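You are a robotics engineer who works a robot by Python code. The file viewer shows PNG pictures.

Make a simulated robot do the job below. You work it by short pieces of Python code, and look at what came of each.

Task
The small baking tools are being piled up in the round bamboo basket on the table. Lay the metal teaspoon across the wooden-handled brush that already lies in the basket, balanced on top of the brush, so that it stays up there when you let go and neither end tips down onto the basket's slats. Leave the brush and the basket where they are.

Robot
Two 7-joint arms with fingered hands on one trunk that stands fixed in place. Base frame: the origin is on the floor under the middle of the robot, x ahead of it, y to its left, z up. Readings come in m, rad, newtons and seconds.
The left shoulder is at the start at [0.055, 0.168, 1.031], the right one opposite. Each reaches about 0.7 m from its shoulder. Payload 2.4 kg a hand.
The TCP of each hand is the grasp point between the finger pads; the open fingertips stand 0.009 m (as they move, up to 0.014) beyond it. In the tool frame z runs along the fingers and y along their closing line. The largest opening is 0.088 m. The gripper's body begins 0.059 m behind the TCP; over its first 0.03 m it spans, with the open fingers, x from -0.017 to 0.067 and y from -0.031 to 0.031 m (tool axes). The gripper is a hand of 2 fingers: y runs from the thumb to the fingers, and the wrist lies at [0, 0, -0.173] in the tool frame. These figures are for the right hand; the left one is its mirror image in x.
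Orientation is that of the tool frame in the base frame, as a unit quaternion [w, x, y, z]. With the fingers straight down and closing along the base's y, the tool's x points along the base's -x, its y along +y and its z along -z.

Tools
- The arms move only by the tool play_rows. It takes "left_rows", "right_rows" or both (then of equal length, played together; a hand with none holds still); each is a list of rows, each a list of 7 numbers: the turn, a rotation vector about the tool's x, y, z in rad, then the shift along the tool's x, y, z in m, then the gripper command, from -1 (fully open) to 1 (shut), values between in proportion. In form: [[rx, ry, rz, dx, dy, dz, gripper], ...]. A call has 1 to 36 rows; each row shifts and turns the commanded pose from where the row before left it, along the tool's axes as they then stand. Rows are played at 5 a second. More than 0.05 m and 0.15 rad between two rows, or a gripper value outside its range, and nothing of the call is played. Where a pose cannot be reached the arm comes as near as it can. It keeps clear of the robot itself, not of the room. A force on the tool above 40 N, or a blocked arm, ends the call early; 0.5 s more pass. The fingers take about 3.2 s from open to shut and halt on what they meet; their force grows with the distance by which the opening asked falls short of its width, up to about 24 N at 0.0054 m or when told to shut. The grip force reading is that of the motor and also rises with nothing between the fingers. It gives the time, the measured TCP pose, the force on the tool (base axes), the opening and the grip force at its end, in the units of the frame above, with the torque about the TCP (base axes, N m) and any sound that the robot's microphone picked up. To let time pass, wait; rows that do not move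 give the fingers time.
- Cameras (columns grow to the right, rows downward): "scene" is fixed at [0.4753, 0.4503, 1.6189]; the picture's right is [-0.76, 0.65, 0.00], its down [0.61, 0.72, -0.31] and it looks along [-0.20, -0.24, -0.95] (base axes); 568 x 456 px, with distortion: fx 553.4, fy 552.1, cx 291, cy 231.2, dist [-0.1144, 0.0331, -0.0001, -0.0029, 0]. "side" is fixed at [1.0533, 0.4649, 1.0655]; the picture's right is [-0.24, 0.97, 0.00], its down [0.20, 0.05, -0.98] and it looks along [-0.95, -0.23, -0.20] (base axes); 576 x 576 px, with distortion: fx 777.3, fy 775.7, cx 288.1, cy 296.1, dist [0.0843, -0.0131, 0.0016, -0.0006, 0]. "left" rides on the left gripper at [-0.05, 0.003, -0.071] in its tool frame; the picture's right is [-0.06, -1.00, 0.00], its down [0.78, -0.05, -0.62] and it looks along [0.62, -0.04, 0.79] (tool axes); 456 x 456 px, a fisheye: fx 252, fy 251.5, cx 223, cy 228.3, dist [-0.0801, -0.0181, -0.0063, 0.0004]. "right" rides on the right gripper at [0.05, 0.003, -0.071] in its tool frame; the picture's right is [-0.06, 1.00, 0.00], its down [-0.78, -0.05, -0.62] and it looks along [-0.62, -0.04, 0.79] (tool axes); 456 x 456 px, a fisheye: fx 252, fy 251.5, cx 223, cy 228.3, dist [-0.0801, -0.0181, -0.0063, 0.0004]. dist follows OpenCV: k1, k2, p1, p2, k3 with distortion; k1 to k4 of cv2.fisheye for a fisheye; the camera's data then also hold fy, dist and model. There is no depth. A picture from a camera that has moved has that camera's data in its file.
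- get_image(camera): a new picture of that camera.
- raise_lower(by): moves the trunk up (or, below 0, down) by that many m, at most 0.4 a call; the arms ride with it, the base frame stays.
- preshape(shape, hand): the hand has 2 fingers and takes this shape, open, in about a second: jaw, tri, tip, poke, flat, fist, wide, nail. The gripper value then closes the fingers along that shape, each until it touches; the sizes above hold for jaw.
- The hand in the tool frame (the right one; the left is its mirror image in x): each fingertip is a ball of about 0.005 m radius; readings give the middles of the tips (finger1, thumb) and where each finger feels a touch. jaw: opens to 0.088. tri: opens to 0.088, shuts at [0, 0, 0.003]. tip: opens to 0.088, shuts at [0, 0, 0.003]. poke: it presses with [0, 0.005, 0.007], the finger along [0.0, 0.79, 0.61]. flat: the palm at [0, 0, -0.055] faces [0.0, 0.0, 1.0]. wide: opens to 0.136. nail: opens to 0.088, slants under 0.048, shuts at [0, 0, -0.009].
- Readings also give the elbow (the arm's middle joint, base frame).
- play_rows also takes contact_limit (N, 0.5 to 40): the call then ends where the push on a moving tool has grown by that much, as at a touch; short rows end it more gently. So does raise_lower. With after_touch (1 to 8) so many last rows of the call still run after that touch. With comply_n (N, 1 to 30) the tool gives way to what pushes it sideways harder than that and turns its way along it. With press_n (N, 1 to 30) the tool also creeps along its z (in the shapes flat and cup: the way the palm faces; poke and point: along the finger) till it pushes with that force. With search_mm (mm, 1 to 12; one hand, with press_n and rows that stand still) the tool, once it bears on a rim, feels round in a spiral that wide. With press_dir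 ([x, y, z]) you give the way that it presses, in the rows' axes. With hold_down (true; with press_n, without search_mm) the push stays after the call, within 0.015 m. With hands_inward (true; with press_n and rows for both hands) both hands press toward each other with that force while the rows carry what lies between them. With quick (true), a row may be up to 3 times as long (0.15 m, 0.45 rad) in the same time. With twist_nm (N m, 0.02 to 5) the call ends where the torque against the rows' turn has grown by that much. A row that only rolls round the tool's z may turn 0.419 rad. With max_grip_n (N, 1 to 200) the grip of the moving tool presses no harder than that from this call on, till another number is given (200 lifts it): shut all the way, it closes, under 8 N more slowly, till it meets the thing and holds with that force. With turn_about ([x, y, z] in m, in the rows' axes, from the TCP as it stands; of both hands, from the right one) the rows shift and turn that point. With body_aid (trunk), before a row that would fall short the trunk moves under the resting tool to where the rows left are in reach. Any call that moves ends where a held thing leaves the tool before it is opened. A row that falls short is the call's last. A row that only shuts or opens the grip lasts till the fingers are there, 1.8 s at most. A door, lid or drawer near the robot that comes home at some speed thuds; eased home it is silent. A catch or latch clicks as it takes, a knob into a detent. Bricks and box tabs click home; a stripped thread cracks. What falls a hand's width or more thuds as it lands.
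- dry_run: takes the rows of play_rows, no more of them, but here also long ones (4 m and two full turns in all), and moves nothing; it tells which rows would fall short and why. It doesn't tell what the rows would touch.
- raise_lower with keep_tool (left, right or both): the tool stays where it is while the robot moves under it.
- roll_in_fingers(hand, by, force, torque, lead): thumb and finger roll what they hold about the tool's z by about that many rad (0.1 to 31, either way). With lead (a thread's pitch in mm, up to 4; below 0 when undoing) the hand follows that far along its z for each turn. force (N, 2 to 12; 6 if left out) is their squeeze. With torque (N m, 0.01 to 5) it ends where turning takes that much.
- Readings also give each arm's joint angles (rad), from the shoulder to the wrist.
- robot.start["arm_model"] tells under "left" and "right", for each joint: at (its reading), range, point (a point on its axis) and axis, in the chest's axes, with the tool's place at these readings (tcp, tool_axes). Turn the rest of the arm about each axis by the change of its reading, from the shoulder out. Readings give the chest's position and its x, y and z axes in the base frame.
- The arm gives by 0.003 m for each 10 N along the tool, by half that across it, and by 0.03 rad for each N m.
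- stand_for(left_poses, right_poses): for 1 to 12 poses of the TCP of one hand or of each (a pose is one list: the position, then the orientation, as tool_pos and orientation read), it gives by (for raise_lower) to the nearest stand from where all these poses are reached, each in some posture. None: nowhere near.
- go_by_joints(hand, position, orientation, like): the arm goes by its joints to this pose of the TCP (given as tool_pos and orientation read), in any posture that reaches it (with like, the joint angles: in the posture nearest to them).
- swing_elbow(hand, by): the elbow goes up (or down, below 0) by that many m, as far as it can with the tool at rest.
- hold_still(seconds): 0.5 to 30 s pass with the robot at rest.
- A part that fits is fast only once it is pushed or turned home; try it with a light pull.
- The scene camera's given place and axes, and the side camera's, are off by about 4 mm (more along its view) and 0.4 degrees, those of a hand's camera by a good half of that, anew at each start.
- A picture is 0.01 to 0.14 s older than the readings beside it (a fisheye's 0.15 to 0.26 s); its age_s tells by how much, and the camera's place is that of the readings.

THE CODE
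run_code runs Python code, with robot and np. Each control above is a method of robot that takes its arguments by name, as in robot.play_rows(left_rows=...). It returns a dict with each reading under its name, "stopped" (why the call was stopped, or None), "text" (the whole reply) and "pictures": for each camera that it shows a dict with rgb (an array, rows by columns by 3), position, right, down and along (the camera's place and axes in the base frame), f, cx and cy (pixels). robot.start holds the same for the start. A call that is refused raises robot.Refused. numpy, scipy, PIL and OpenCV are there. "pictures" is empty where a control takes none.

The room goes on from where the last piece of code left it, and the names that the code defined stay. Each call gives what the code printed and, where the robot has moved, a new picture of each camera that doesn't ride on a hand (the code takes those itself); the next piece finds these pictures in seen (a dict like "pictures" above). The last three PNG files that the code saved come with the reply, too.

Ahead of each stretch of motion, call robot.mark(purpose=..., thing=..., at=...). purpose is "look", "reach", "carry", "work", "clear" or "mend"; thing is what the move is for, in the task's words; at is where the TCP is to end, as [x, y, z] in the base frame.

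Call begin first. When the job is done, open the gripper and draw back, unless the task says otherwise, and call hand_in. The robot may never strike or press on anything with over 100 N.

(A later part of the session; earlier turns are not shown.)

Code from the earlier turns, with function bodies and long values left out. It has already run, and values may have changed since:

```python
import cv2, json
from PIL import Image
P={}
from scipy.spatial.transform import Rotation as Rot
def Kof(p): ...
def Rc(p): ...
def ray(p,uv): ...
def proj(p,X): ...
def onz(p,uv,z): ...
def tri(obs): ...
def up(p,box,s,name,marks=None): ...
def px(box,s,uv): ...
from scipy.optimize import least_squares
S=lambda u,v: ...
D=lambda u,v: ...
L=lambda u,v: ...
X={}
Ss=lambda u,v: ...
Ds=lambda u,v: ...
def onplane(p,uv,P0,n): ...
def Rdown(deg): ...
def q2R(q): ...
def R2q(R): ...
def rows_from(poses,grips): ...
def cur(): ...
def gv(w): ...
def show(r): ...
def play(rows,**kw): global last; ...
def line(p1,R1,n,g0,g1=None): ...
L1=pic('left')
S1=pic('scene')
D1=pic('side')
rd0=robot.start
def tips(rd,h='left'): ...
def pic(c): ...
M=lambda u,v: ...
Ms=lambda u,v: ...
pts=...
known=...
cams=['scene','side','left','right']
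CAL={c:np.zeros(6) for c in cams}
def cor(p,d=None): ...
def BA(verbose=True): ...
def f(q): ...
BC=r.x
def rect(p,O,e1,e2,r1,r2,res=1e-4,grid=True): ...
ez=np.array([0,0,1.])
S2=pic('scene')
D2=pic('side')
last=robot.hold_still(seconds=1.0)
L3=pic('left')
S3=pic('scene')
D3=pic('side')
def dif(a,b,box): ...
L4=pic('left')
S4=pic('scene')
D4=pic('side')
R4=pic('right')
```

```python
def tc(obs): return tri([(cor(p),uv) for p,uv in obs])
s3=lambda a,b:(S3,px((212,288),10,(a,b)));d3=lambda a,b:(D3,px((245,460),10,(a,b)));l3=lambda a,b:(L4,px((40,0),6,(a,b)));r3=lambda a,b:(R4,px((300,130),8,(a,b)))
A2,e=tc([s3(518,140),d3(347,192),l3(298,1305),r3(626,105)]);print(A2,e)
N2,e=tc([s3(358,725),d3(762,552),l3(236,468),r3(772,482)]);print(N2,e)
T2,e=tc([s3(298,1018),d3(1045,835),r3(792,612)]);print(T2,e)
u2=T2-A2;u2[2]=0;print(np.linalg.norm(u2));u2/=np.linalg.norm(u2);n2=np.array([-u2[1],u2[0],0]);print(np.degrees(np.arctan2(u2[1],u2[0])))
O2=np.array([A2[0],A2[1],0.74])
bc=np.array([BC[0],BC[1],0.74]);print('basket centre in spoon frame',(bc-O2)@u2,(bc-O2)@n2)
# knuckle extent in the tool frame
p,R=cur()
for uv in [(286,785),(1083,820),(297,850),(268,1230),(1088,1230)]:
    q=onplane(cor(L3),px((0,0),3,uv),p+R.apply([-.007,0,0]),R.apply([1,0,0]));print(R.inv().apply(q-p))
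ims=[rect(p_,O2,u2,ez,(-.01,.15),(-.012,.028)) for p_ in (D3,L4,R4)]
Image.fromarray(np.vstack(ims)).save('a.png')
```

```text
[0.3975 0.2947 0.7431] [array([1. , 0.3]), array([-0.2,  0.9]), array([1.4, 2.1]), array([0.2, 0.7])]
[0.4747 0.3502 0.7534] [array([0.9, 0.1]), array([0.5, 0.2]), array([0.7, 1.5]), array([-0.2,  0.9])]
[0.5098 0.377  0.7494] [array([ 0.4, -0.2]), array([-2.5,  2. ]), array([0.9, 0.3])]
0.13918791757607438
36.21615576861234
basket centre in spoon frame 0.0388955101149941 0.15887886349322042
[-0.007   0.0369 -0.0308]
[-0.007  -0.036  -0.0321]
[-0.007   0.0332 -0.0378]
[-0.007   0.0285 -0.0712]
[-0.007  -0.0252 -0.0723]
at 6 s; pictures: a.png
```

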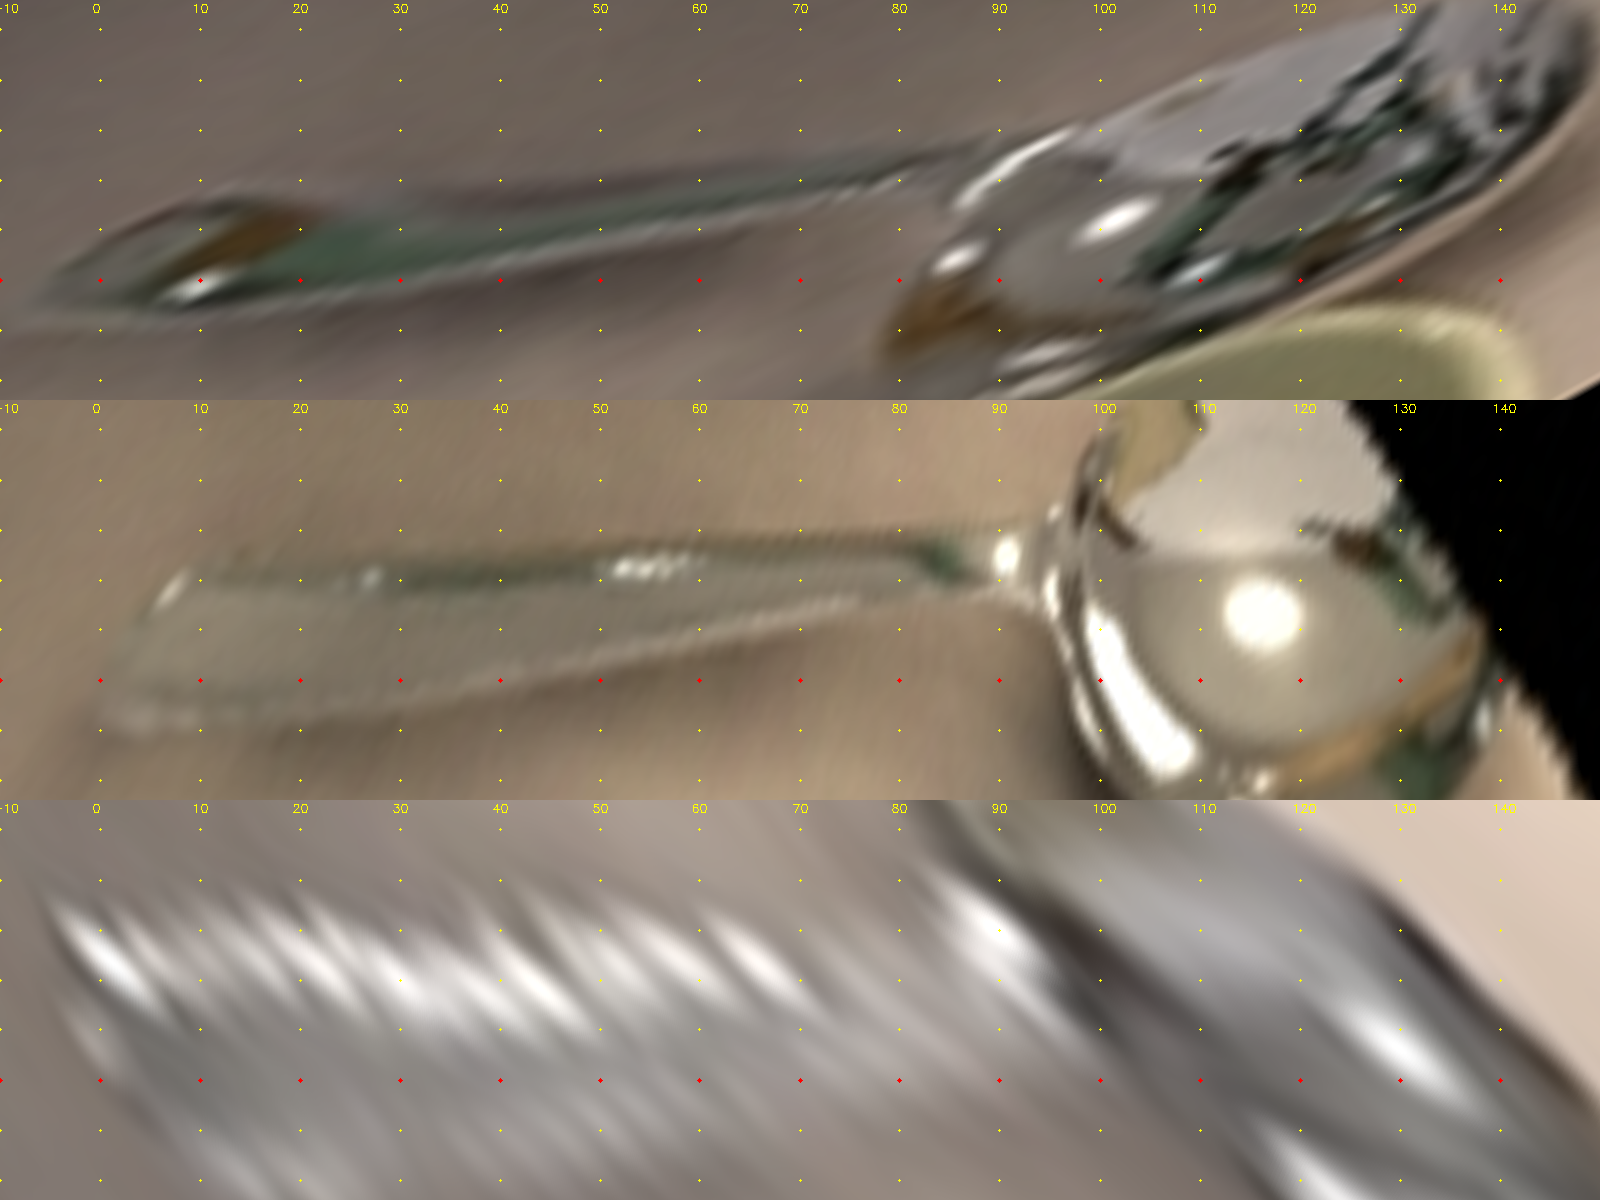

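```python
yaw_s=180+np.degrees(np.arctan2(u2[1],u2[0]))
H=O2+u2*0.080;H[2]=0.779
robot.mark(purpose='reach',thing='metal teaspoon',at=[float(H[0]),float(H[1]),0.756])
rows=line(H,Rdown(yaw_s),7,gv(0.018));print(robot.dry_run(left_rows=rows)['text'])
play(rows);print(H)
rd5=last
L5=pic('left');S5=pic('scene');D5=pic('side');R5=pic('right')
up(L5,(0,0,456,456),3,'a.png',proj(cor(L5),tips(rd5)));up(D5,(245,460,370,560),10,'b.png',proj(cor(D5),tips(rd5)));
ims=[rect(L5,O2+ez*h,u2,n2,(-.01,.15),(-.022,.022)) for h in (0.003,.008,.013)]+[rect(D5,O2,u2,ez,(-.01,.15),(-.012,.028))]
Image.fromarray(np.vstack(ims)).save('c.png')
```

```text
every row is in reach
left fingertips at the last pose, as now bent (base frame): [[0.453, 0.353, 0.777], [0.47, 0.331, 0.777]]
stopped None
time_s 7.5
left_tool_pos [0.4619, 0.3418, 0.7803]
left_orientation [0.001, -0.311, 0.95, 0.0]
left_contact_force [-0.1, 0.7, -0.5]
left_torque [0.02, 0.0, 0.02]
left_gripper_width 0.0177
left_grip_force 0.1
left_fingertips [[0.0005, 0.0148, 0.0027], [0.0002, -0.0139, 0.0027]]
left_joint angles [-1.005, 2.337, 0.478, 1.33, -1.009, 0.942, -0.761]
[0.462 0.342 0.779]
at 8 s; pictures: scene, side, a.png, b.png, c.png
```

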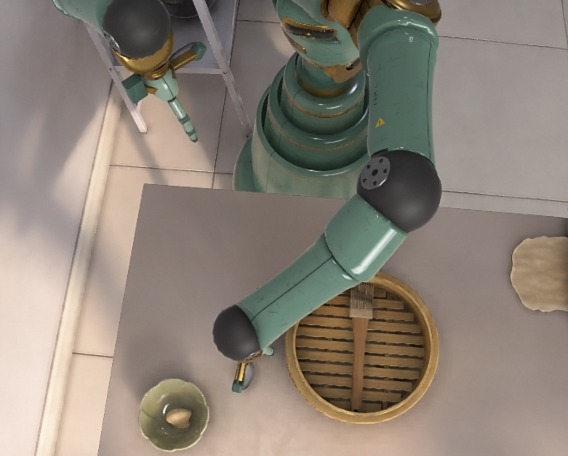

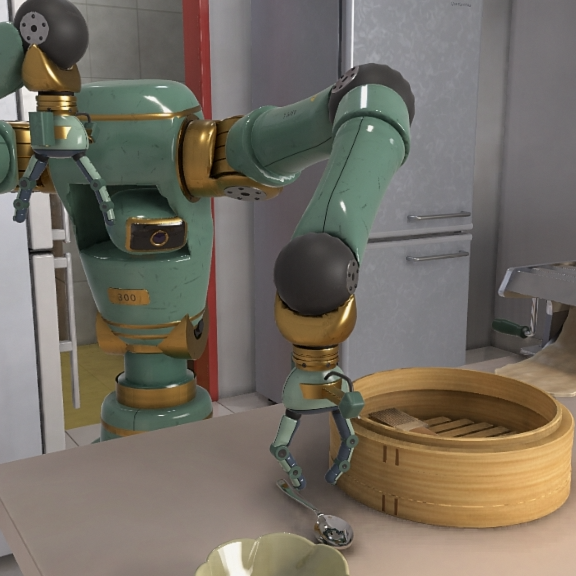

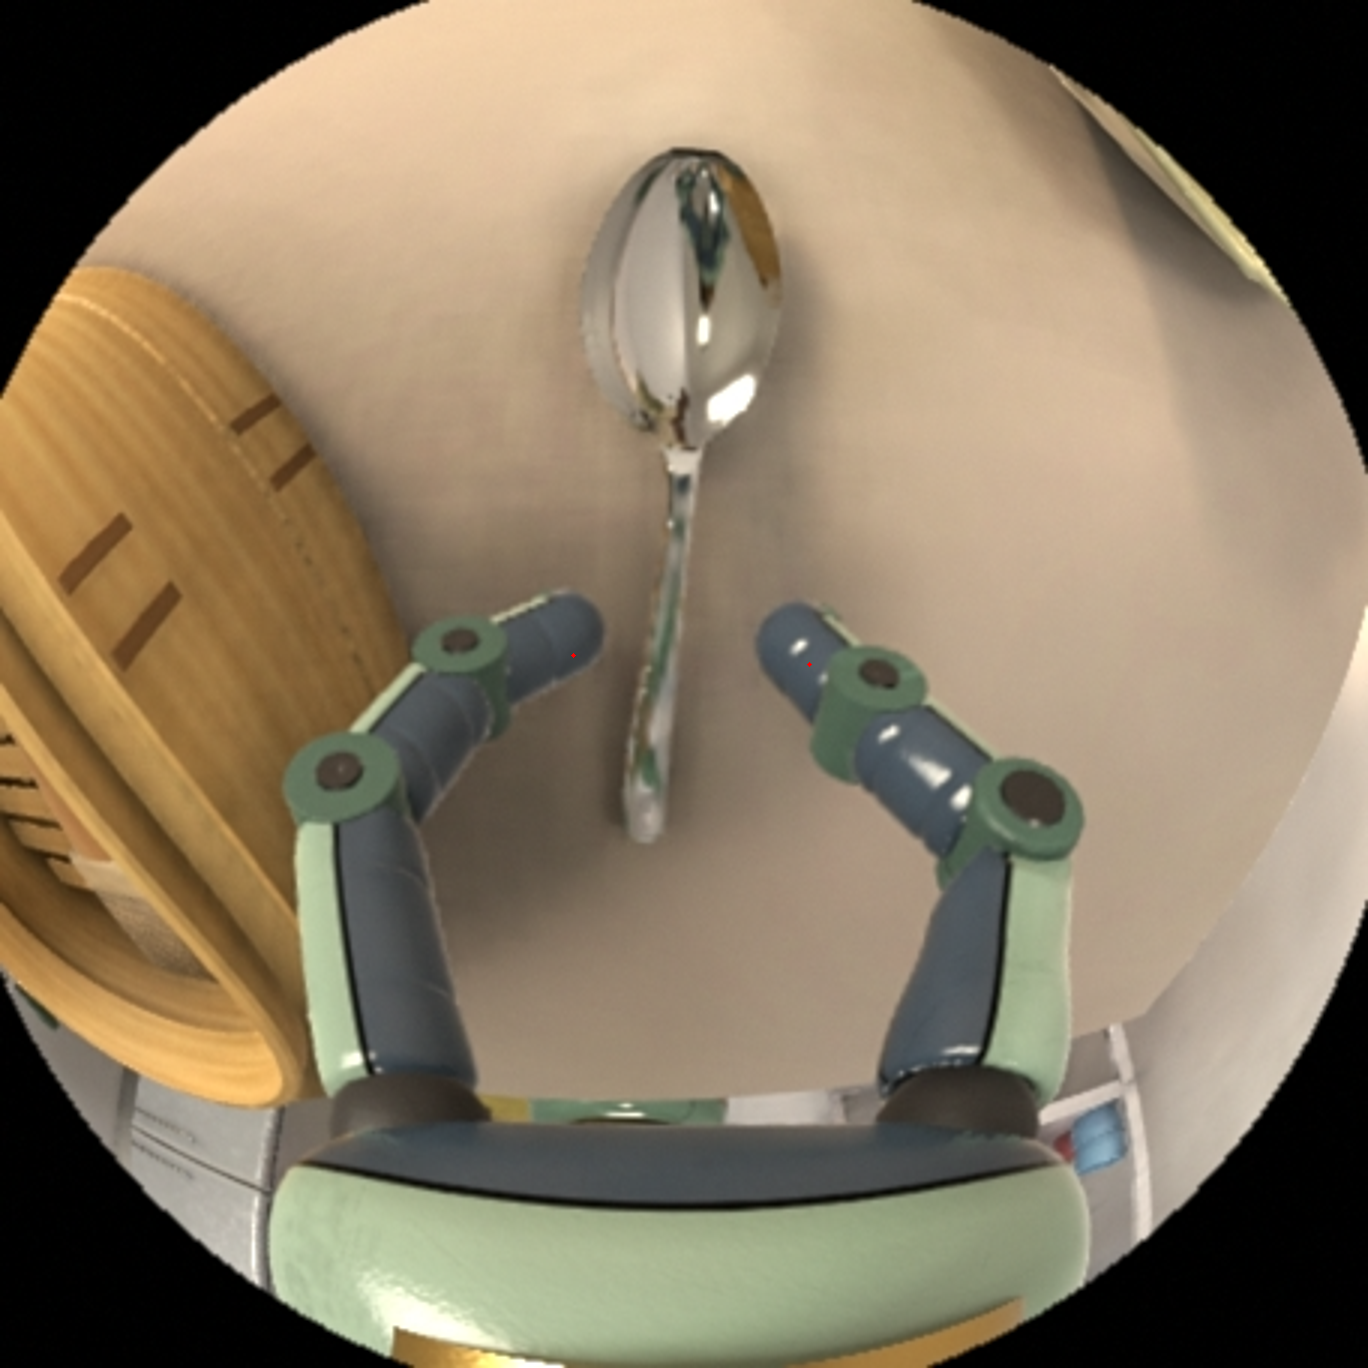

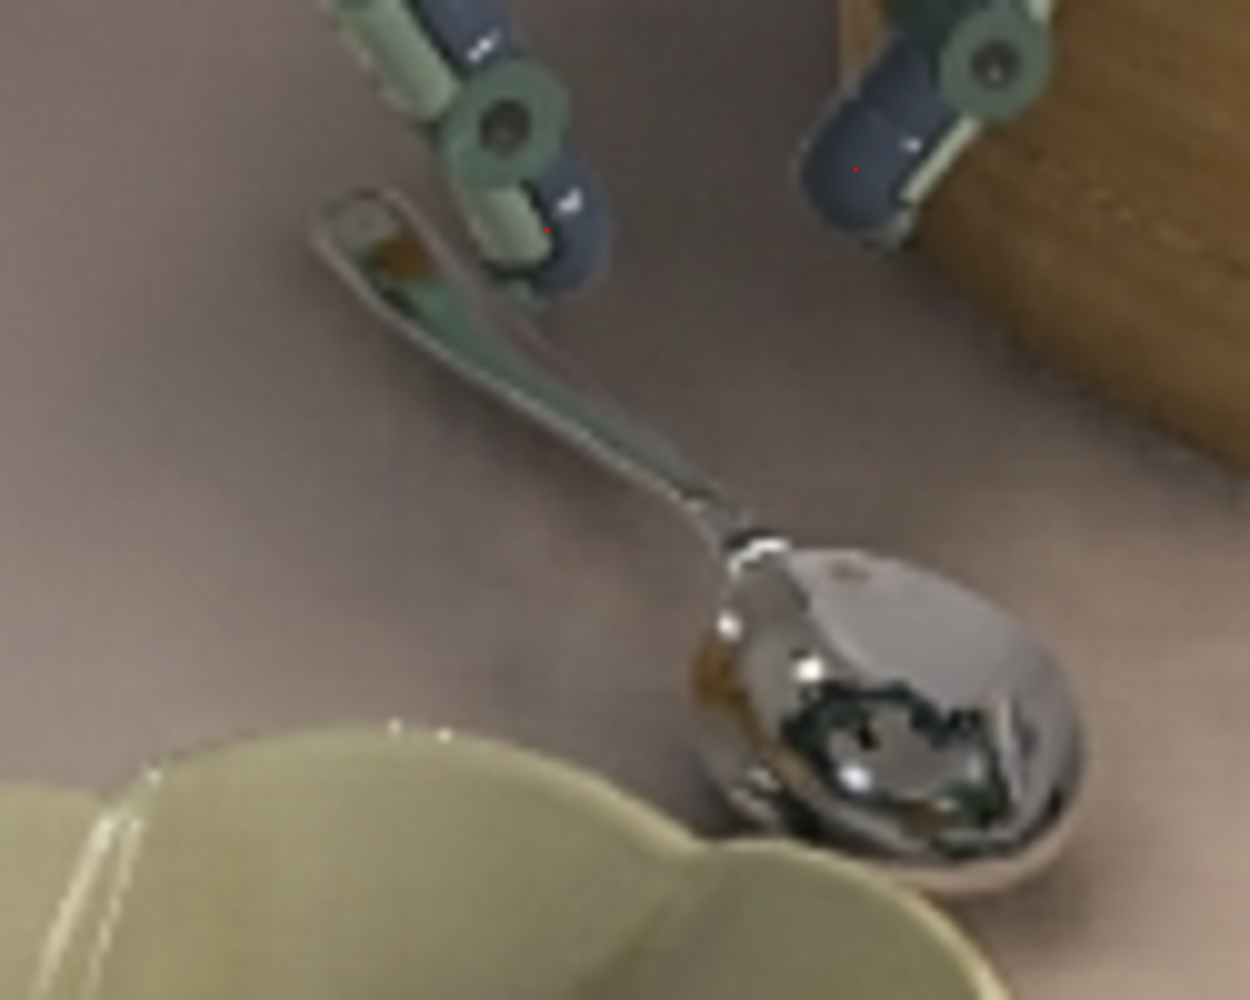

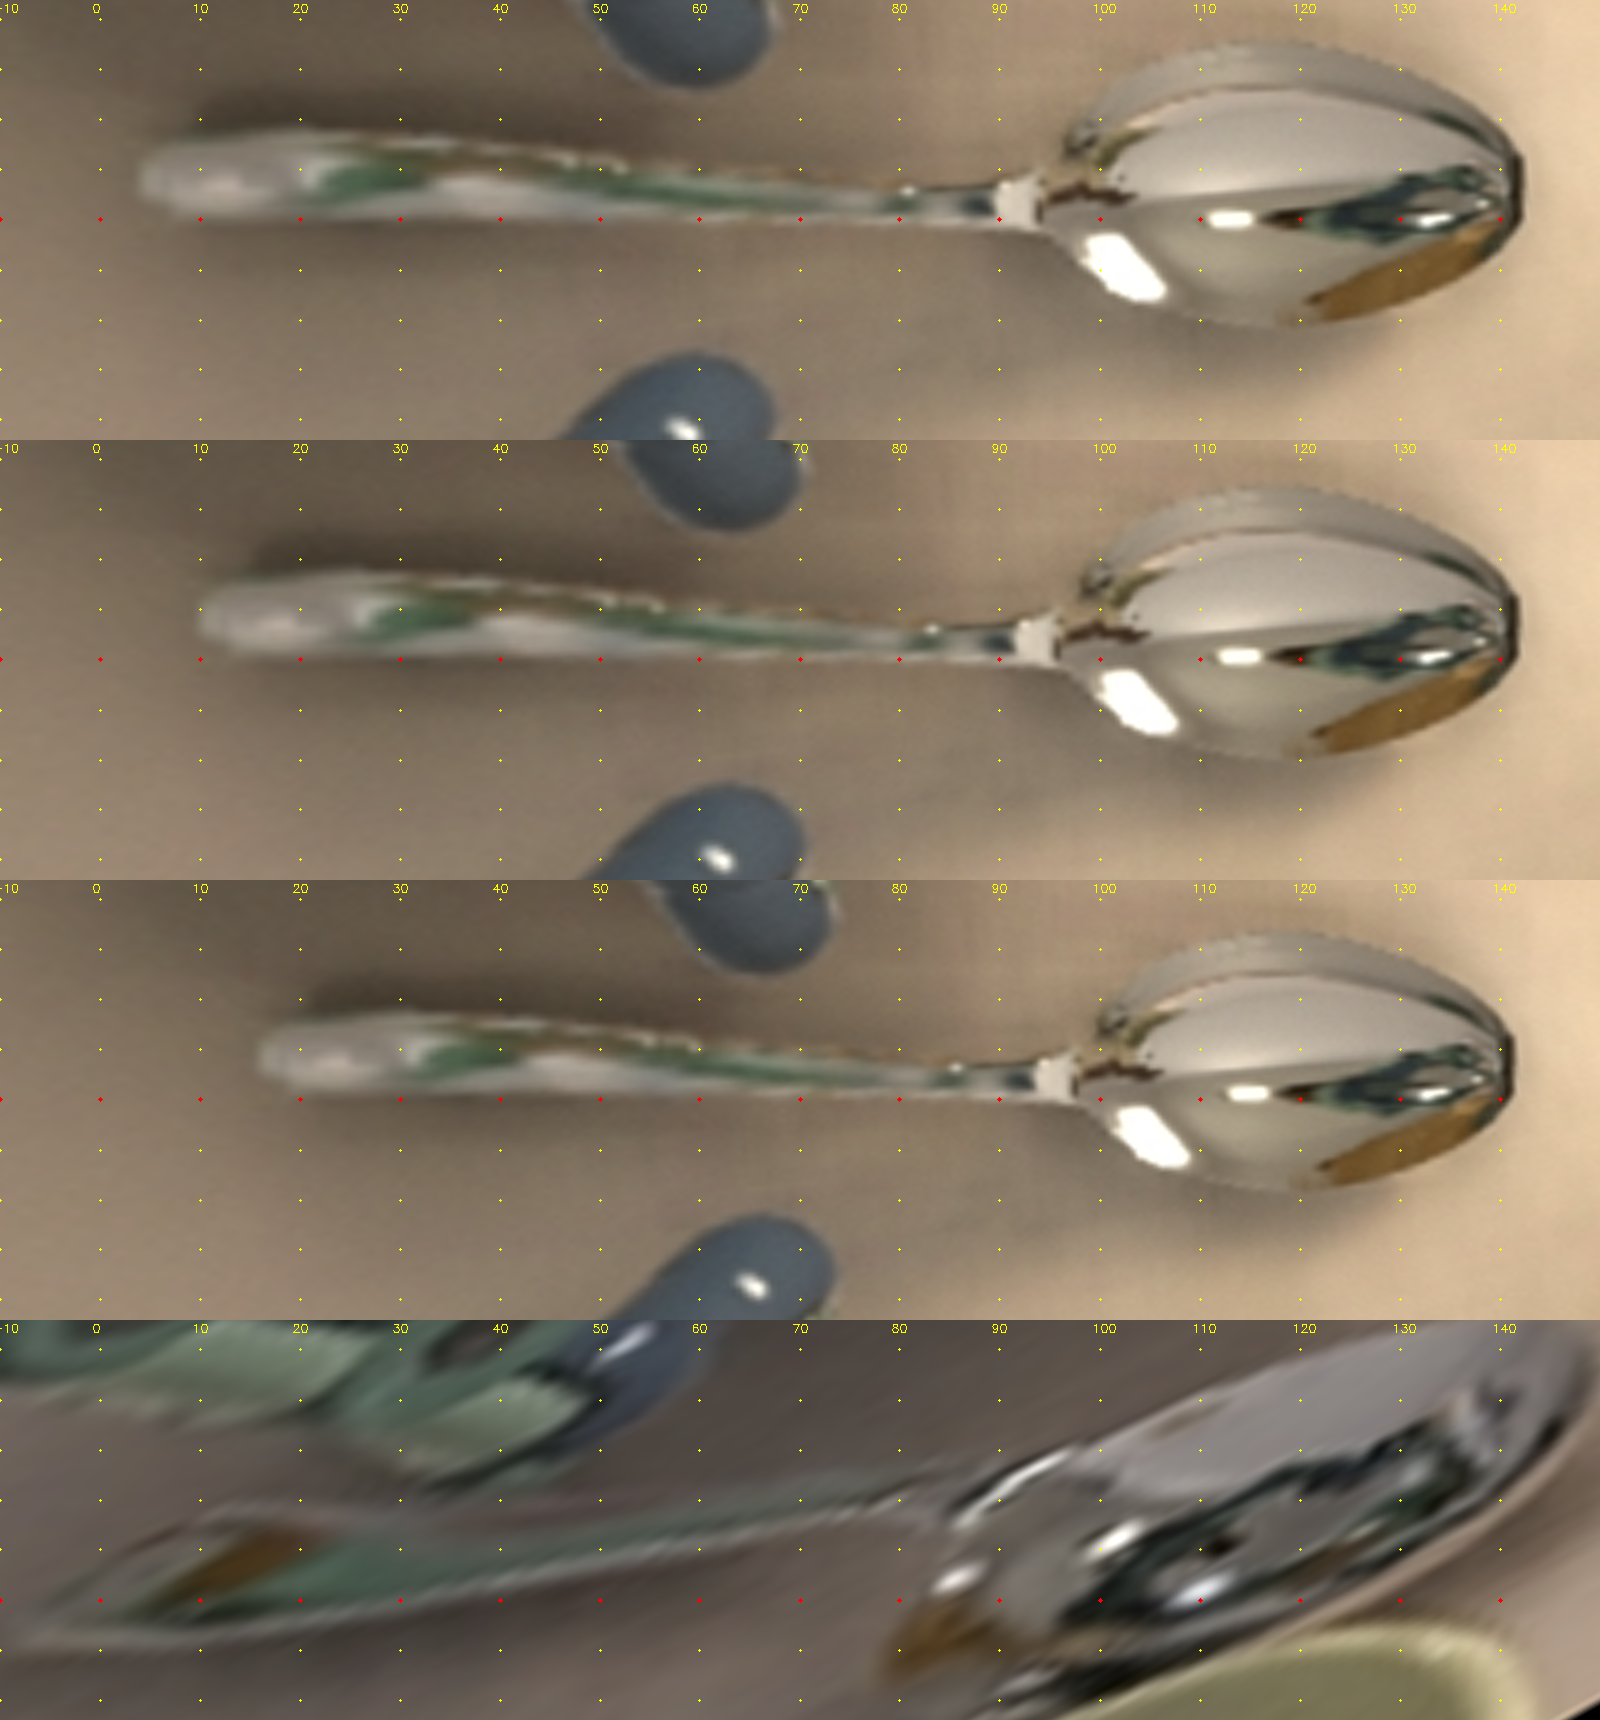

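```python
def ballmarks(p,C,r=0.0055):
    out=[]
    for c in C:
        d=c-p['position'];d/=np.linalg.norm(d);e1=np.cross(d,[0,0,1.]);e1/=np.linalg.norm(e1);e2=np.cross(d,e1)
        t=np.linspace(0,2*np.pi,24,endpoint=False)
        out+=list(proj(p,c+r*(np.cos(t)[:,None]*e1+np.sin(t)[:,None]*e2)))+[proj(p,c)]
    return np.array(out)
a=up(L5,(160,185,300,245),10,'a.png',ballmarks(cor(L5),tips(rd5)))
b1=up(P['left'],(70,180,140,240),10,'a.png',ballmarks(cor(P['left']),tips(rd0)))
b2=up(P['left'],(310,190,380,250),10,'a.png',ballmarks(cor(P['left']),tips(rd0)))
Image.fromarray(np.vstack([a,np.hstack([b1,b2])])).save('a.png')
up(L5,(0,110,130,330),7,'b.png');up(D5,(365,435,415,525),12,'c.png');
```

```text
at 8 s; pictures: a.png, b.png, c.png
```

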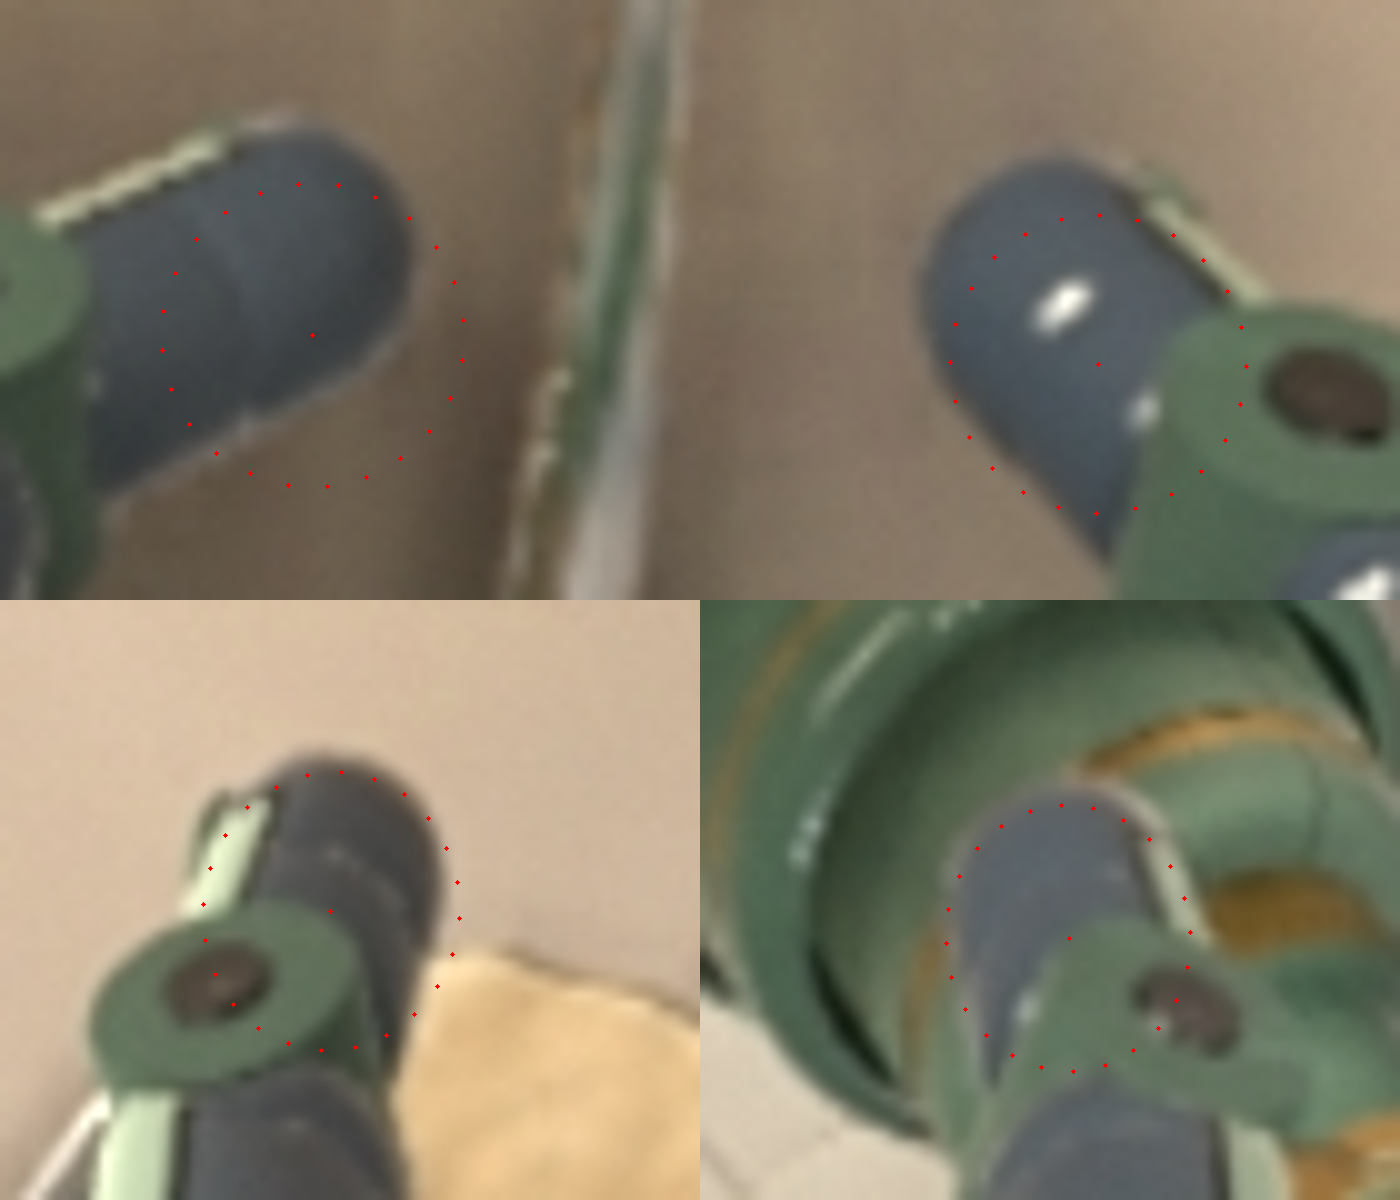

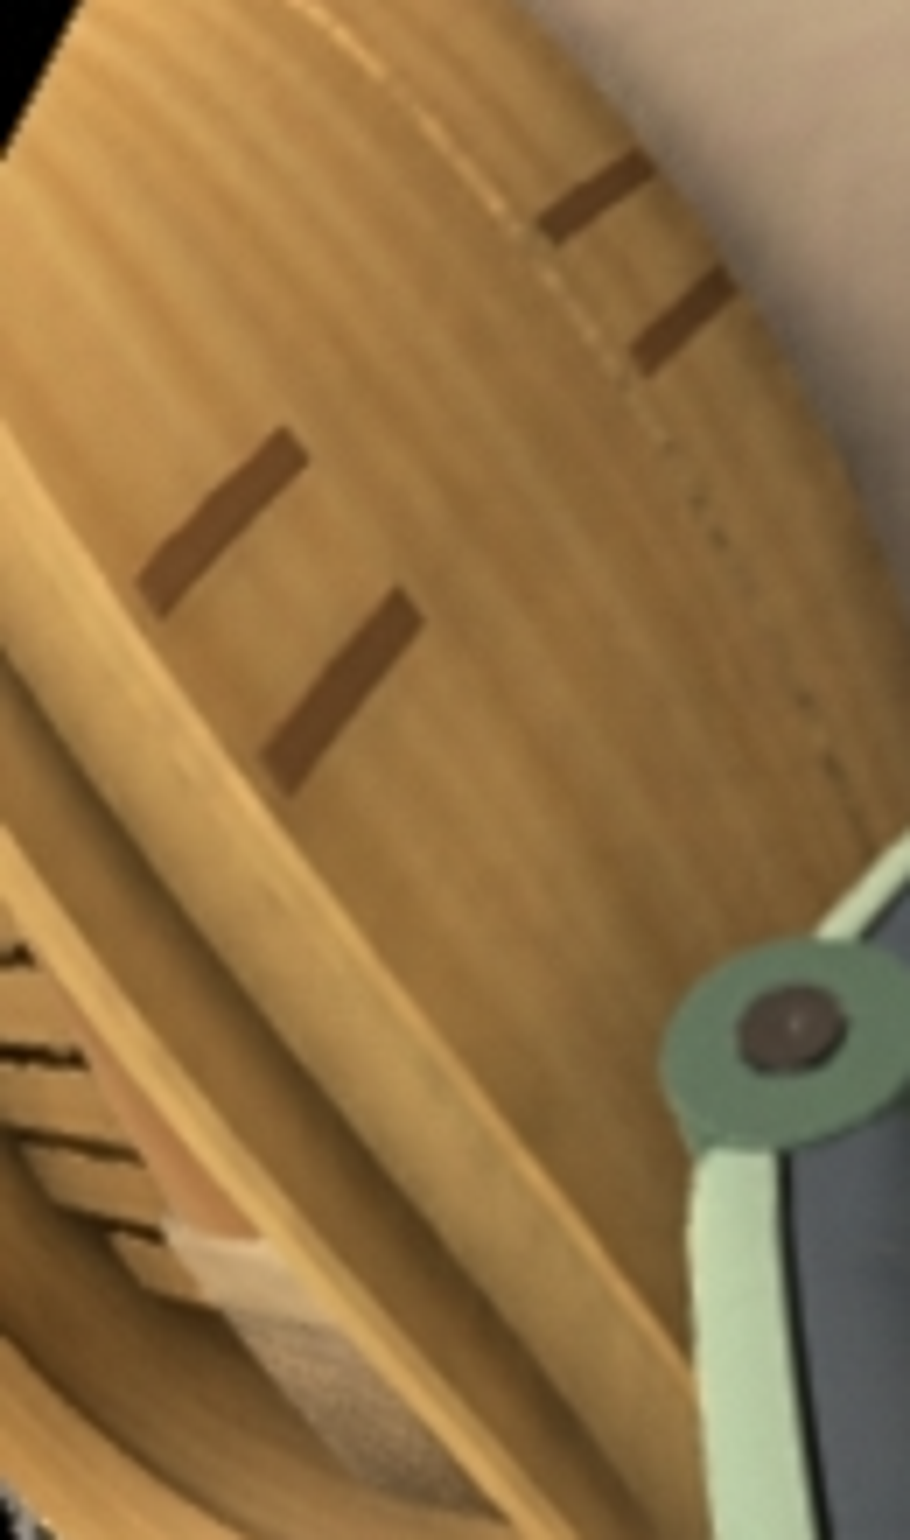

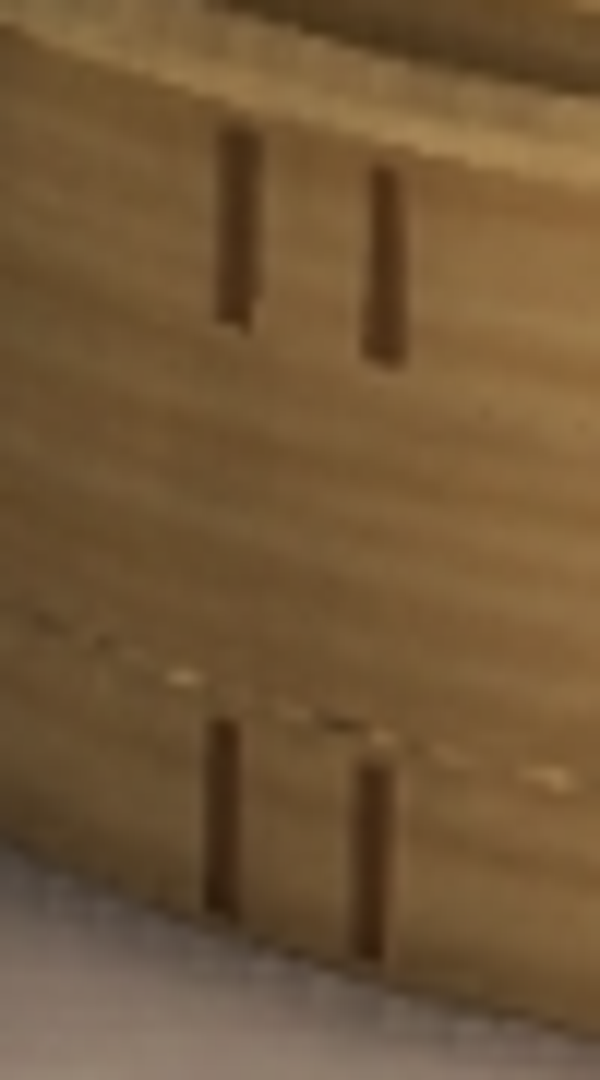

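```python
def tips(rd,h='left'):
    t=np.array(rd[h+'_fingertips']);t[:,0]=0
    return np.array(rd[h+'_tool_pos'])+q2R(rd[h+'_orientation']).apply(t)
l5=lambda a,b:(L5,px((0,110),7,(a,b)));d5=lambda a,b:(D5,px((365,435),12,(a,b)));l5f=lambda a,b:(L5,px((0,0),3,(a,b)))
pts.update({'m1':[l5(274,778),d5(241,124)],'m2':[l5(413,602),d5(236,328),M(967,113)],'m3':[l5(148,600),d5(386,165)],'m4':[l5(297,442),d5(385,368),M(907,64)],
'm5':[l5(638,366),d5(225,717)],'m6':[l5(730,278),d5(222,916)],'m7':[l5(545,234),d5(374,762)],'m8':[l5(646,160),d5(370,960)],
'A2':[s3(518,140),d3(347,190),l3(298,1305),r3(626,105),l5f(643,843)],
'N2':[s3(358,725),d3(762,552),l3(236,468),r3(772,482),l5f(680,440)],
'T2':[s3(298,1018),d3(1045,838),r3(792,612),l5f(694,148)]})
pts['fer_R'].append(l5(160,1225))
known=known[:6]+[(L5,px((160,185),10,(270,265)),tips(rd5)[0]),(L5,px((160,185),10,(1065,298)),tips(rd5)[1]),
(P['left'],px((70,180),10,(320,888-600)),tips(rd0)[0]),(P['left'],px((310,190),10,(1065-700,915-600)),tips(rd0)[1]),
(D5,px((245,460),10,(858,172)),tips(rd5)[0]),(D5,px((245,460),10,(553,237)),tips(rd5)[1])]
def cor(p,d=None):
    d=CAL[p['cam']]+p.get('dd',0) if d is None else d
    R=Rc(p);R2=R@Rot.from_rotvec(d[:3]).as_matrix();q=dict(p)
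    q['position']=p['position']+R@d[3:];q['right'],q['down'],q['along']=R2.T;return q
def BA(verbose=True):
    names=list(pts);hp=[]
    for k in names:
        for p,uv in pts[k]:
            if p['cam']=='left' and not any(p is h for h in hp): hp.append(p)
    nh=len(hp);o=24+6*nh
    x0=np.r_[np.concatenate([CAL[c] for c in cams]),np.zeros(6*nh),np.concatenate([tc(pts[k])[0] for k in names]),0.759]
    def f(x):
        C={c:x[6*i:6*i+6] for i,c in enumerate(cams)};Xs=x[o:-1].reshape(-1,3);r=[];cache={}
        dd={id(p):x[24+6*i:30+6*i] for i,p in enumerate(hp)}
        def g(p):
            if id(p) not in cache: cache[id(p)]=cor(p,C[p['cam']]+dd.get(id(p),0))
            return cache[id(p)]
        for c in cams:
            k=1 if c in('scene','side') else .6
            r+=list(C[c]/(k*np.array([.005,.005,.005,.003,.003,.005])))
        for d in dd.values(): r+=list(d/np.array([.002,.002,.002,.0004,.0004,.0004]))
        for k,Xk in zip(names,Xs):
            for p,uv in pts[k]: r+=list((proj(g(p),Xk)-uv)/(.5 if k not in('corner','hole','N2','T2','A2','neck') else 1.2))
            if k.startswith('slat'): r.append((Xk[2]-x[-1])/.0003)
        for p,uv,Xk in known:
            s=np.hypot(.6,.0005*p['f']/np.linalg.norm(Xk-p['position']));r+=list((proj(cor(p,C[p['cam']]),Xk)-uv)/s)
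        return np.array(r)
    s=least_squares(f,x0,x_scale=1e-3,loss='soft_l1',f_scale=2,max_nfev=25)
    for i,c in enumerate(cams): CAL[c]=s.x[6*i:6*i+6];print(c,CAL[c])
    for i,p in enumerate(hp): p['dd']=s.x[24+6*i:30+6*i];print('dd',p['dd'])
    for k,Xk in zip(names,s.x[o:-1].reshape(-1,3)):
        X[k]=Xk;print(k,Xk,[tuple(np.round(proj(cor(p),Xk)-uv,1).tolist()) for p,uv in pts[k]])
    print('slat z',s.x[-1],[tuple(np.round(proj(cor(p,CAL[p['cam']]),Xk)-uv,1).tolist()) for p,uv,Xk in known])
BA()
A2=X['A2'];u2=X['T2']-A2;u2[2]=0;print(np.linalg.norm(u2));u2/=np.linalg.norm(u2);n2=np.array([-u2[1],u2[0],0]);print(np.degrees(np.arctan2(u2[1],u2[0])))
O2=np.array([A2[0],A2[1],0.74])
ims=[rect(p_,O2+ez*.013,u2,n2,(.04,.11),(-.010,.010),res=5e-5) for p_ in (L5,L4,D5,S3)]
Image.fromarray(np.vstack(ims)).save('c.png')
```

```text
scene [-0.0005  0.0028 -0.0011  0.0003  0.0003  0.0052]
side [-0.008   0.0024  0.002  -0.0032  0.0007 -0.0066]
left [ 0.0007 -0.0002 -0.0003 -0.0002  0.0004  0.0009]
right [-0.0012 -0.0001  0.0007 -0.0004  0.0012  0.0002]
dd [-0.0013  0.0006  0.001   0.0001  0.0003 -0.0001]
dd [ 0.0038 -0.0016 -0.0002 -0.0005 -0.0006  0.    ]
dd [-0.0028  0.0026 -0.0016  0.0009  0.0009  0.0003]
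dd [ 0.0006 -0.0005  0.0003 -0.0001 -0.0002 -0.0001]
fer_R [0.2883 0.4259 0.7685] [(-0.5, -0.2), (-0.3, -0.2), (0.9, 0.4), (0.2, 0.2), (0.1, 0.6)]
fer_L [0.3131 0.4019 0.7692] [(0.0, -0.2), (0.2, 0.1), (-0.2, -0.3)]
bri_R [0.2477 0.3869 0.7686] [(0.0, 0.0), (-0.0, -0.0)]
bri_L [0.2738 0.3625 0.7684] [(0.2, 0.2), (-0.2, -0.0)]
hole [0.3995 0.5117 0.7703] [(0.0, 0.0), (-0.3, -0.4), (0.3, 0.3)]
slat2R [0.2379 0.4472 0.7571] [(0.2, -0.1), (0.1, -0.4), (-0.1, -0.1), (-0.2, 0.1)]
slat3R [0.2391 0.4715 0.7572] [(0.3, -0.0), (0.1, -0.0), (-0.1, -0.1), (0.1, -0.3)]
slat4R [0.2444 0.4915 0.7572] [(0.3, -0.0), (-0.2, -0.1), (-0.1, 0.0), (0.5, -0.1)]
slat11R [0.3629 0.5301 0.7572] [(0.2, -0.1), (-0.1, 0.1), (0.3, -0.2)]
slat10R [0.3387 0.5464 0.7571] [(-0.7, -0.0), (-0.4, 0.4)]
slat11L [0.4172 0.4766 0.7571] [(-0.3, -0.0), (-0.1, -0.1), (-0.1, 0.1)]
slat2L [0.3342 0.3522 0.7572] [(-0.1, 0.4), (0.1, 0.3)]
slat1L [0.3015 0.3603 0.7571] [(-0.2, -0.0), (0.2, 0.1), (-0.3, -0.1)]
hend [0.4303 0.2071 0.7422] [(0.0, 0.5), (0.0, -0.0), (-0.3, -0.2), (0.8, 0.6), (-0.1, 0.1)]
neck [0.4992 0.2733 0.7523] [(0.0, 0.5), (-0.4, -0.1), (-0.3, 0.2)]
btip [0.5311 0.3035 0.747 ] [(-0.1, -0.1), (-0.1, -0.1)]
corner [0.4221 0.0039 0.746 ] [(0.4, -0.4), (0.9, -1.7), (-0.1, -0.2)]
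m1 [0.4339 0.3974 0.8024] [(-0.1, 0.0), (-0.1, 0.1)]
m2 [0.434  0.3974 0.7872] [(0.0, -0.0), (-0.0, -0.0), (-0.1, -0.0)]
m3 [0.4385 0.4082 0.8024] [(-0.0, 0.0), (-0.0, 0.0)]
m4 [0.4384 0.4084 0.7873] [(0.1, -0.0), (-0.1, -0.0), (-0.2, -0.1)]
m5 [0.4336 0.3974 0.7573] [(0.1, 0.0), (0.2, -0.1)]
m6 [0.4338 0.3974 0.742 ] [(0.1, 0.0), (0.1, -0.1)]
m7 [0.4382 0.4084 0.7574] [(0.1, 0.0), (0.1, -0.1)]
m8 [0.4383 0.4084 0.7423] [(0.1, 0.0), (0.1, -0.0)]
A2 [0.3955 0.2946 0.7425] [(0.9, 0.0), (-0.4, 0.5), (-0.7, -0.3), (-0.1, -0.1), (0.6, 0.4)]
N2 [0.4735 0.3508 0.7522] [(0.7, 0.1), (0.8, 0.6), (-0.2, -0.8), (-0.4, 0.4), (0.3, 1.1)]
T2 [0.5085 0.3783 0.7499] [(0.3, -0.1), (-1.4, 0.3), (1.4, 0.1), (-0.3, -0.3)]
slat z 0.7571569551958336 [(-0.1, -1.3), (-0.3, 0.5), (1.0, -0.3), (0.5, 0.4), (-0.2, 0.4), (-0.3, 0.9), (0.6, 0.3), (0.6, 1.4), (-2.0, -2.2), (-1.1, -0.9), (-0.6, -0.2), (-1.1, -0.8)]
0.14053213774411882
36.539028581212314
at 8 s; pictures: c.png
```

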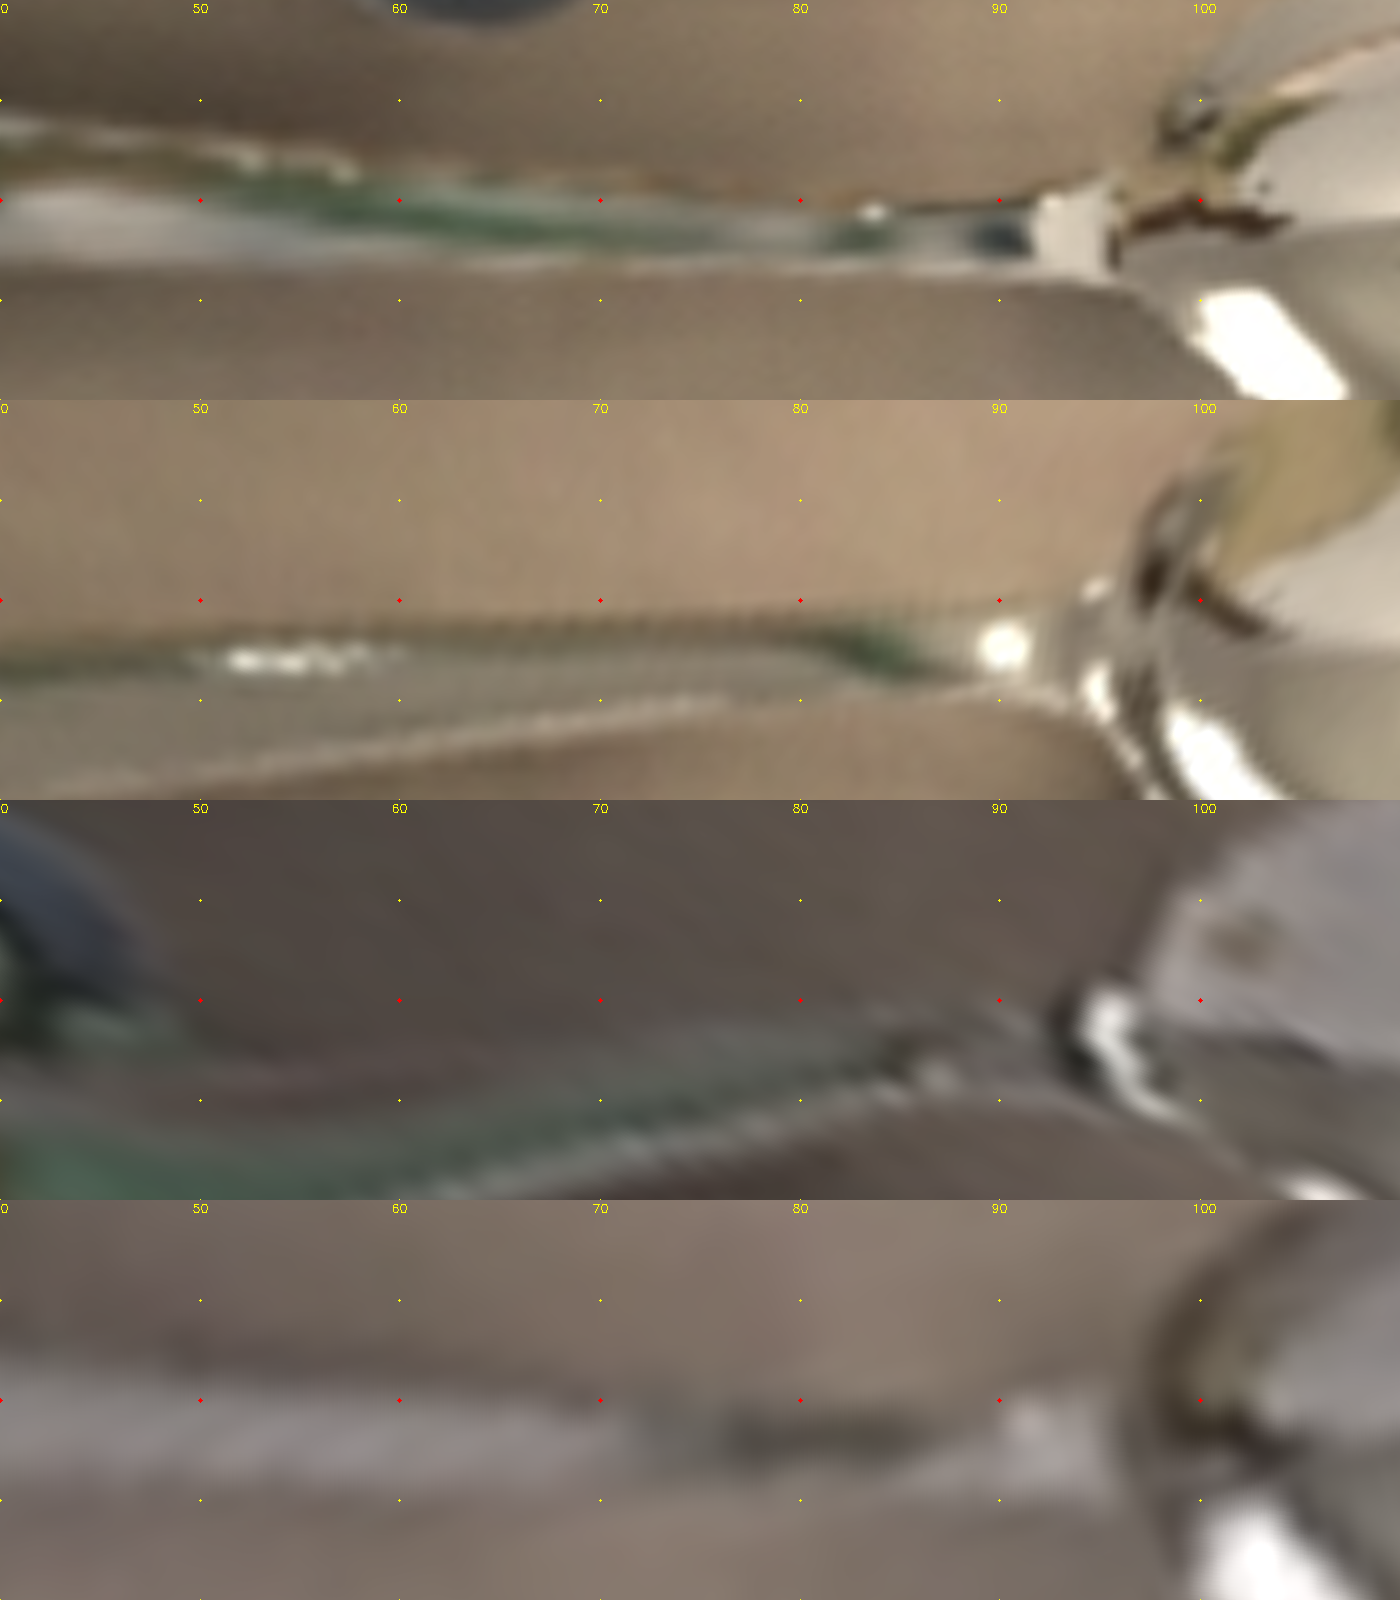

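```python
def avgpic(c,k=6):
    ps=[pic(c) for _ in range(k)];p=dict(ps[0]);p['rgb']=np.mean([q['rgb'] for q in ps],0).round().astype(np.uint8);return p
def rectf(p,fun,r1,r2,res=1e-4,gain=1.6):
    a=np.arange(r1[0],r1[1],res);b=np.arange(r2[1],r2[0],-res);aa,bb=np.meshgrid(a,b)
    uv=proj(cor(p),fun(aa.ravel(),bb.ravel())).reshape(len(b),len(a),2).astype(np.float32)
    im=cv2.remap(p['rgb'],uv[...,0],uv[...,1],cv2.INTER_CUBIC).astype(float)
    im=np.clip((im-np.median(im))*gain+128,0,255).astype(np.uint8)
    for s in np.arange(np.ceil(r1[0]*100),r1[1]*100)/100:
        x=int(round((s-r1[0])/res));cv2.putText(im,'%d'%round(s*1000),(x-8,12),0,.4,(255,255,0),1)
        for t in np.arange(np.ceil(r2[0]*200),r2[1]*200)/200:
            cv2.circle(im,(x,int(round((r2[1]-t)/res))),2 if abs(t)<1e-6 else 1,(255,0,0) if abs(t)<1e-6 else (255,255,0),-1)
    return im
# spoon frame: origin handle end, e1 to the bowl tip, e3 up (rolled)
def sframe(Aa,Tt,roll):
    e1=(Tt-Aa)/np.linalg.norm(Tt-Aa);e2=np.cross(ez,e1);e2/=np.linalg.norm(e2);e2=Rot.from_rotvec(e1*np.radians(roll)).apply(e2);return Aa,e1,e2,np.cross(e1,e2)
ps=np.array([0,10,20,30,40,50,60,70,80,88,95,100,110,120,130,140.5])/1000
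ph=np.array([0,-.8,-1.2,-1,0,1.3,2.7,4,5.2,5.6,5,4,2.2,1.2,.5,0])/1000
def surf(F): return lambda a,b:F[0]+a[:,None]*F[1]+b[:,None]*F[2]+np.interp(a,ps,ph)[:,None]*F[3]
F2=sframe(X['A2'],X['T2'],20)
Image.fromarray(np.vstack([rectf(p_,surf(F2),(-.01,.15),(-.02,.02)) for p_ in (L5,L4,D3,S3)])).save('a.png')
F1=sframe(X['hend'],X['btip'],-3)
Image.fromarray(np.vstack([rectf(p_,surf(F1),(-.01,.15),(-.02,.02)) for p_ in (L1,D1,S1)]+[rectf(R4,surf(F2),(-.01,.15),(-.02,.02))])).save('b.png')
```

```text
at 8 s; pictures: a.png, b.png
```

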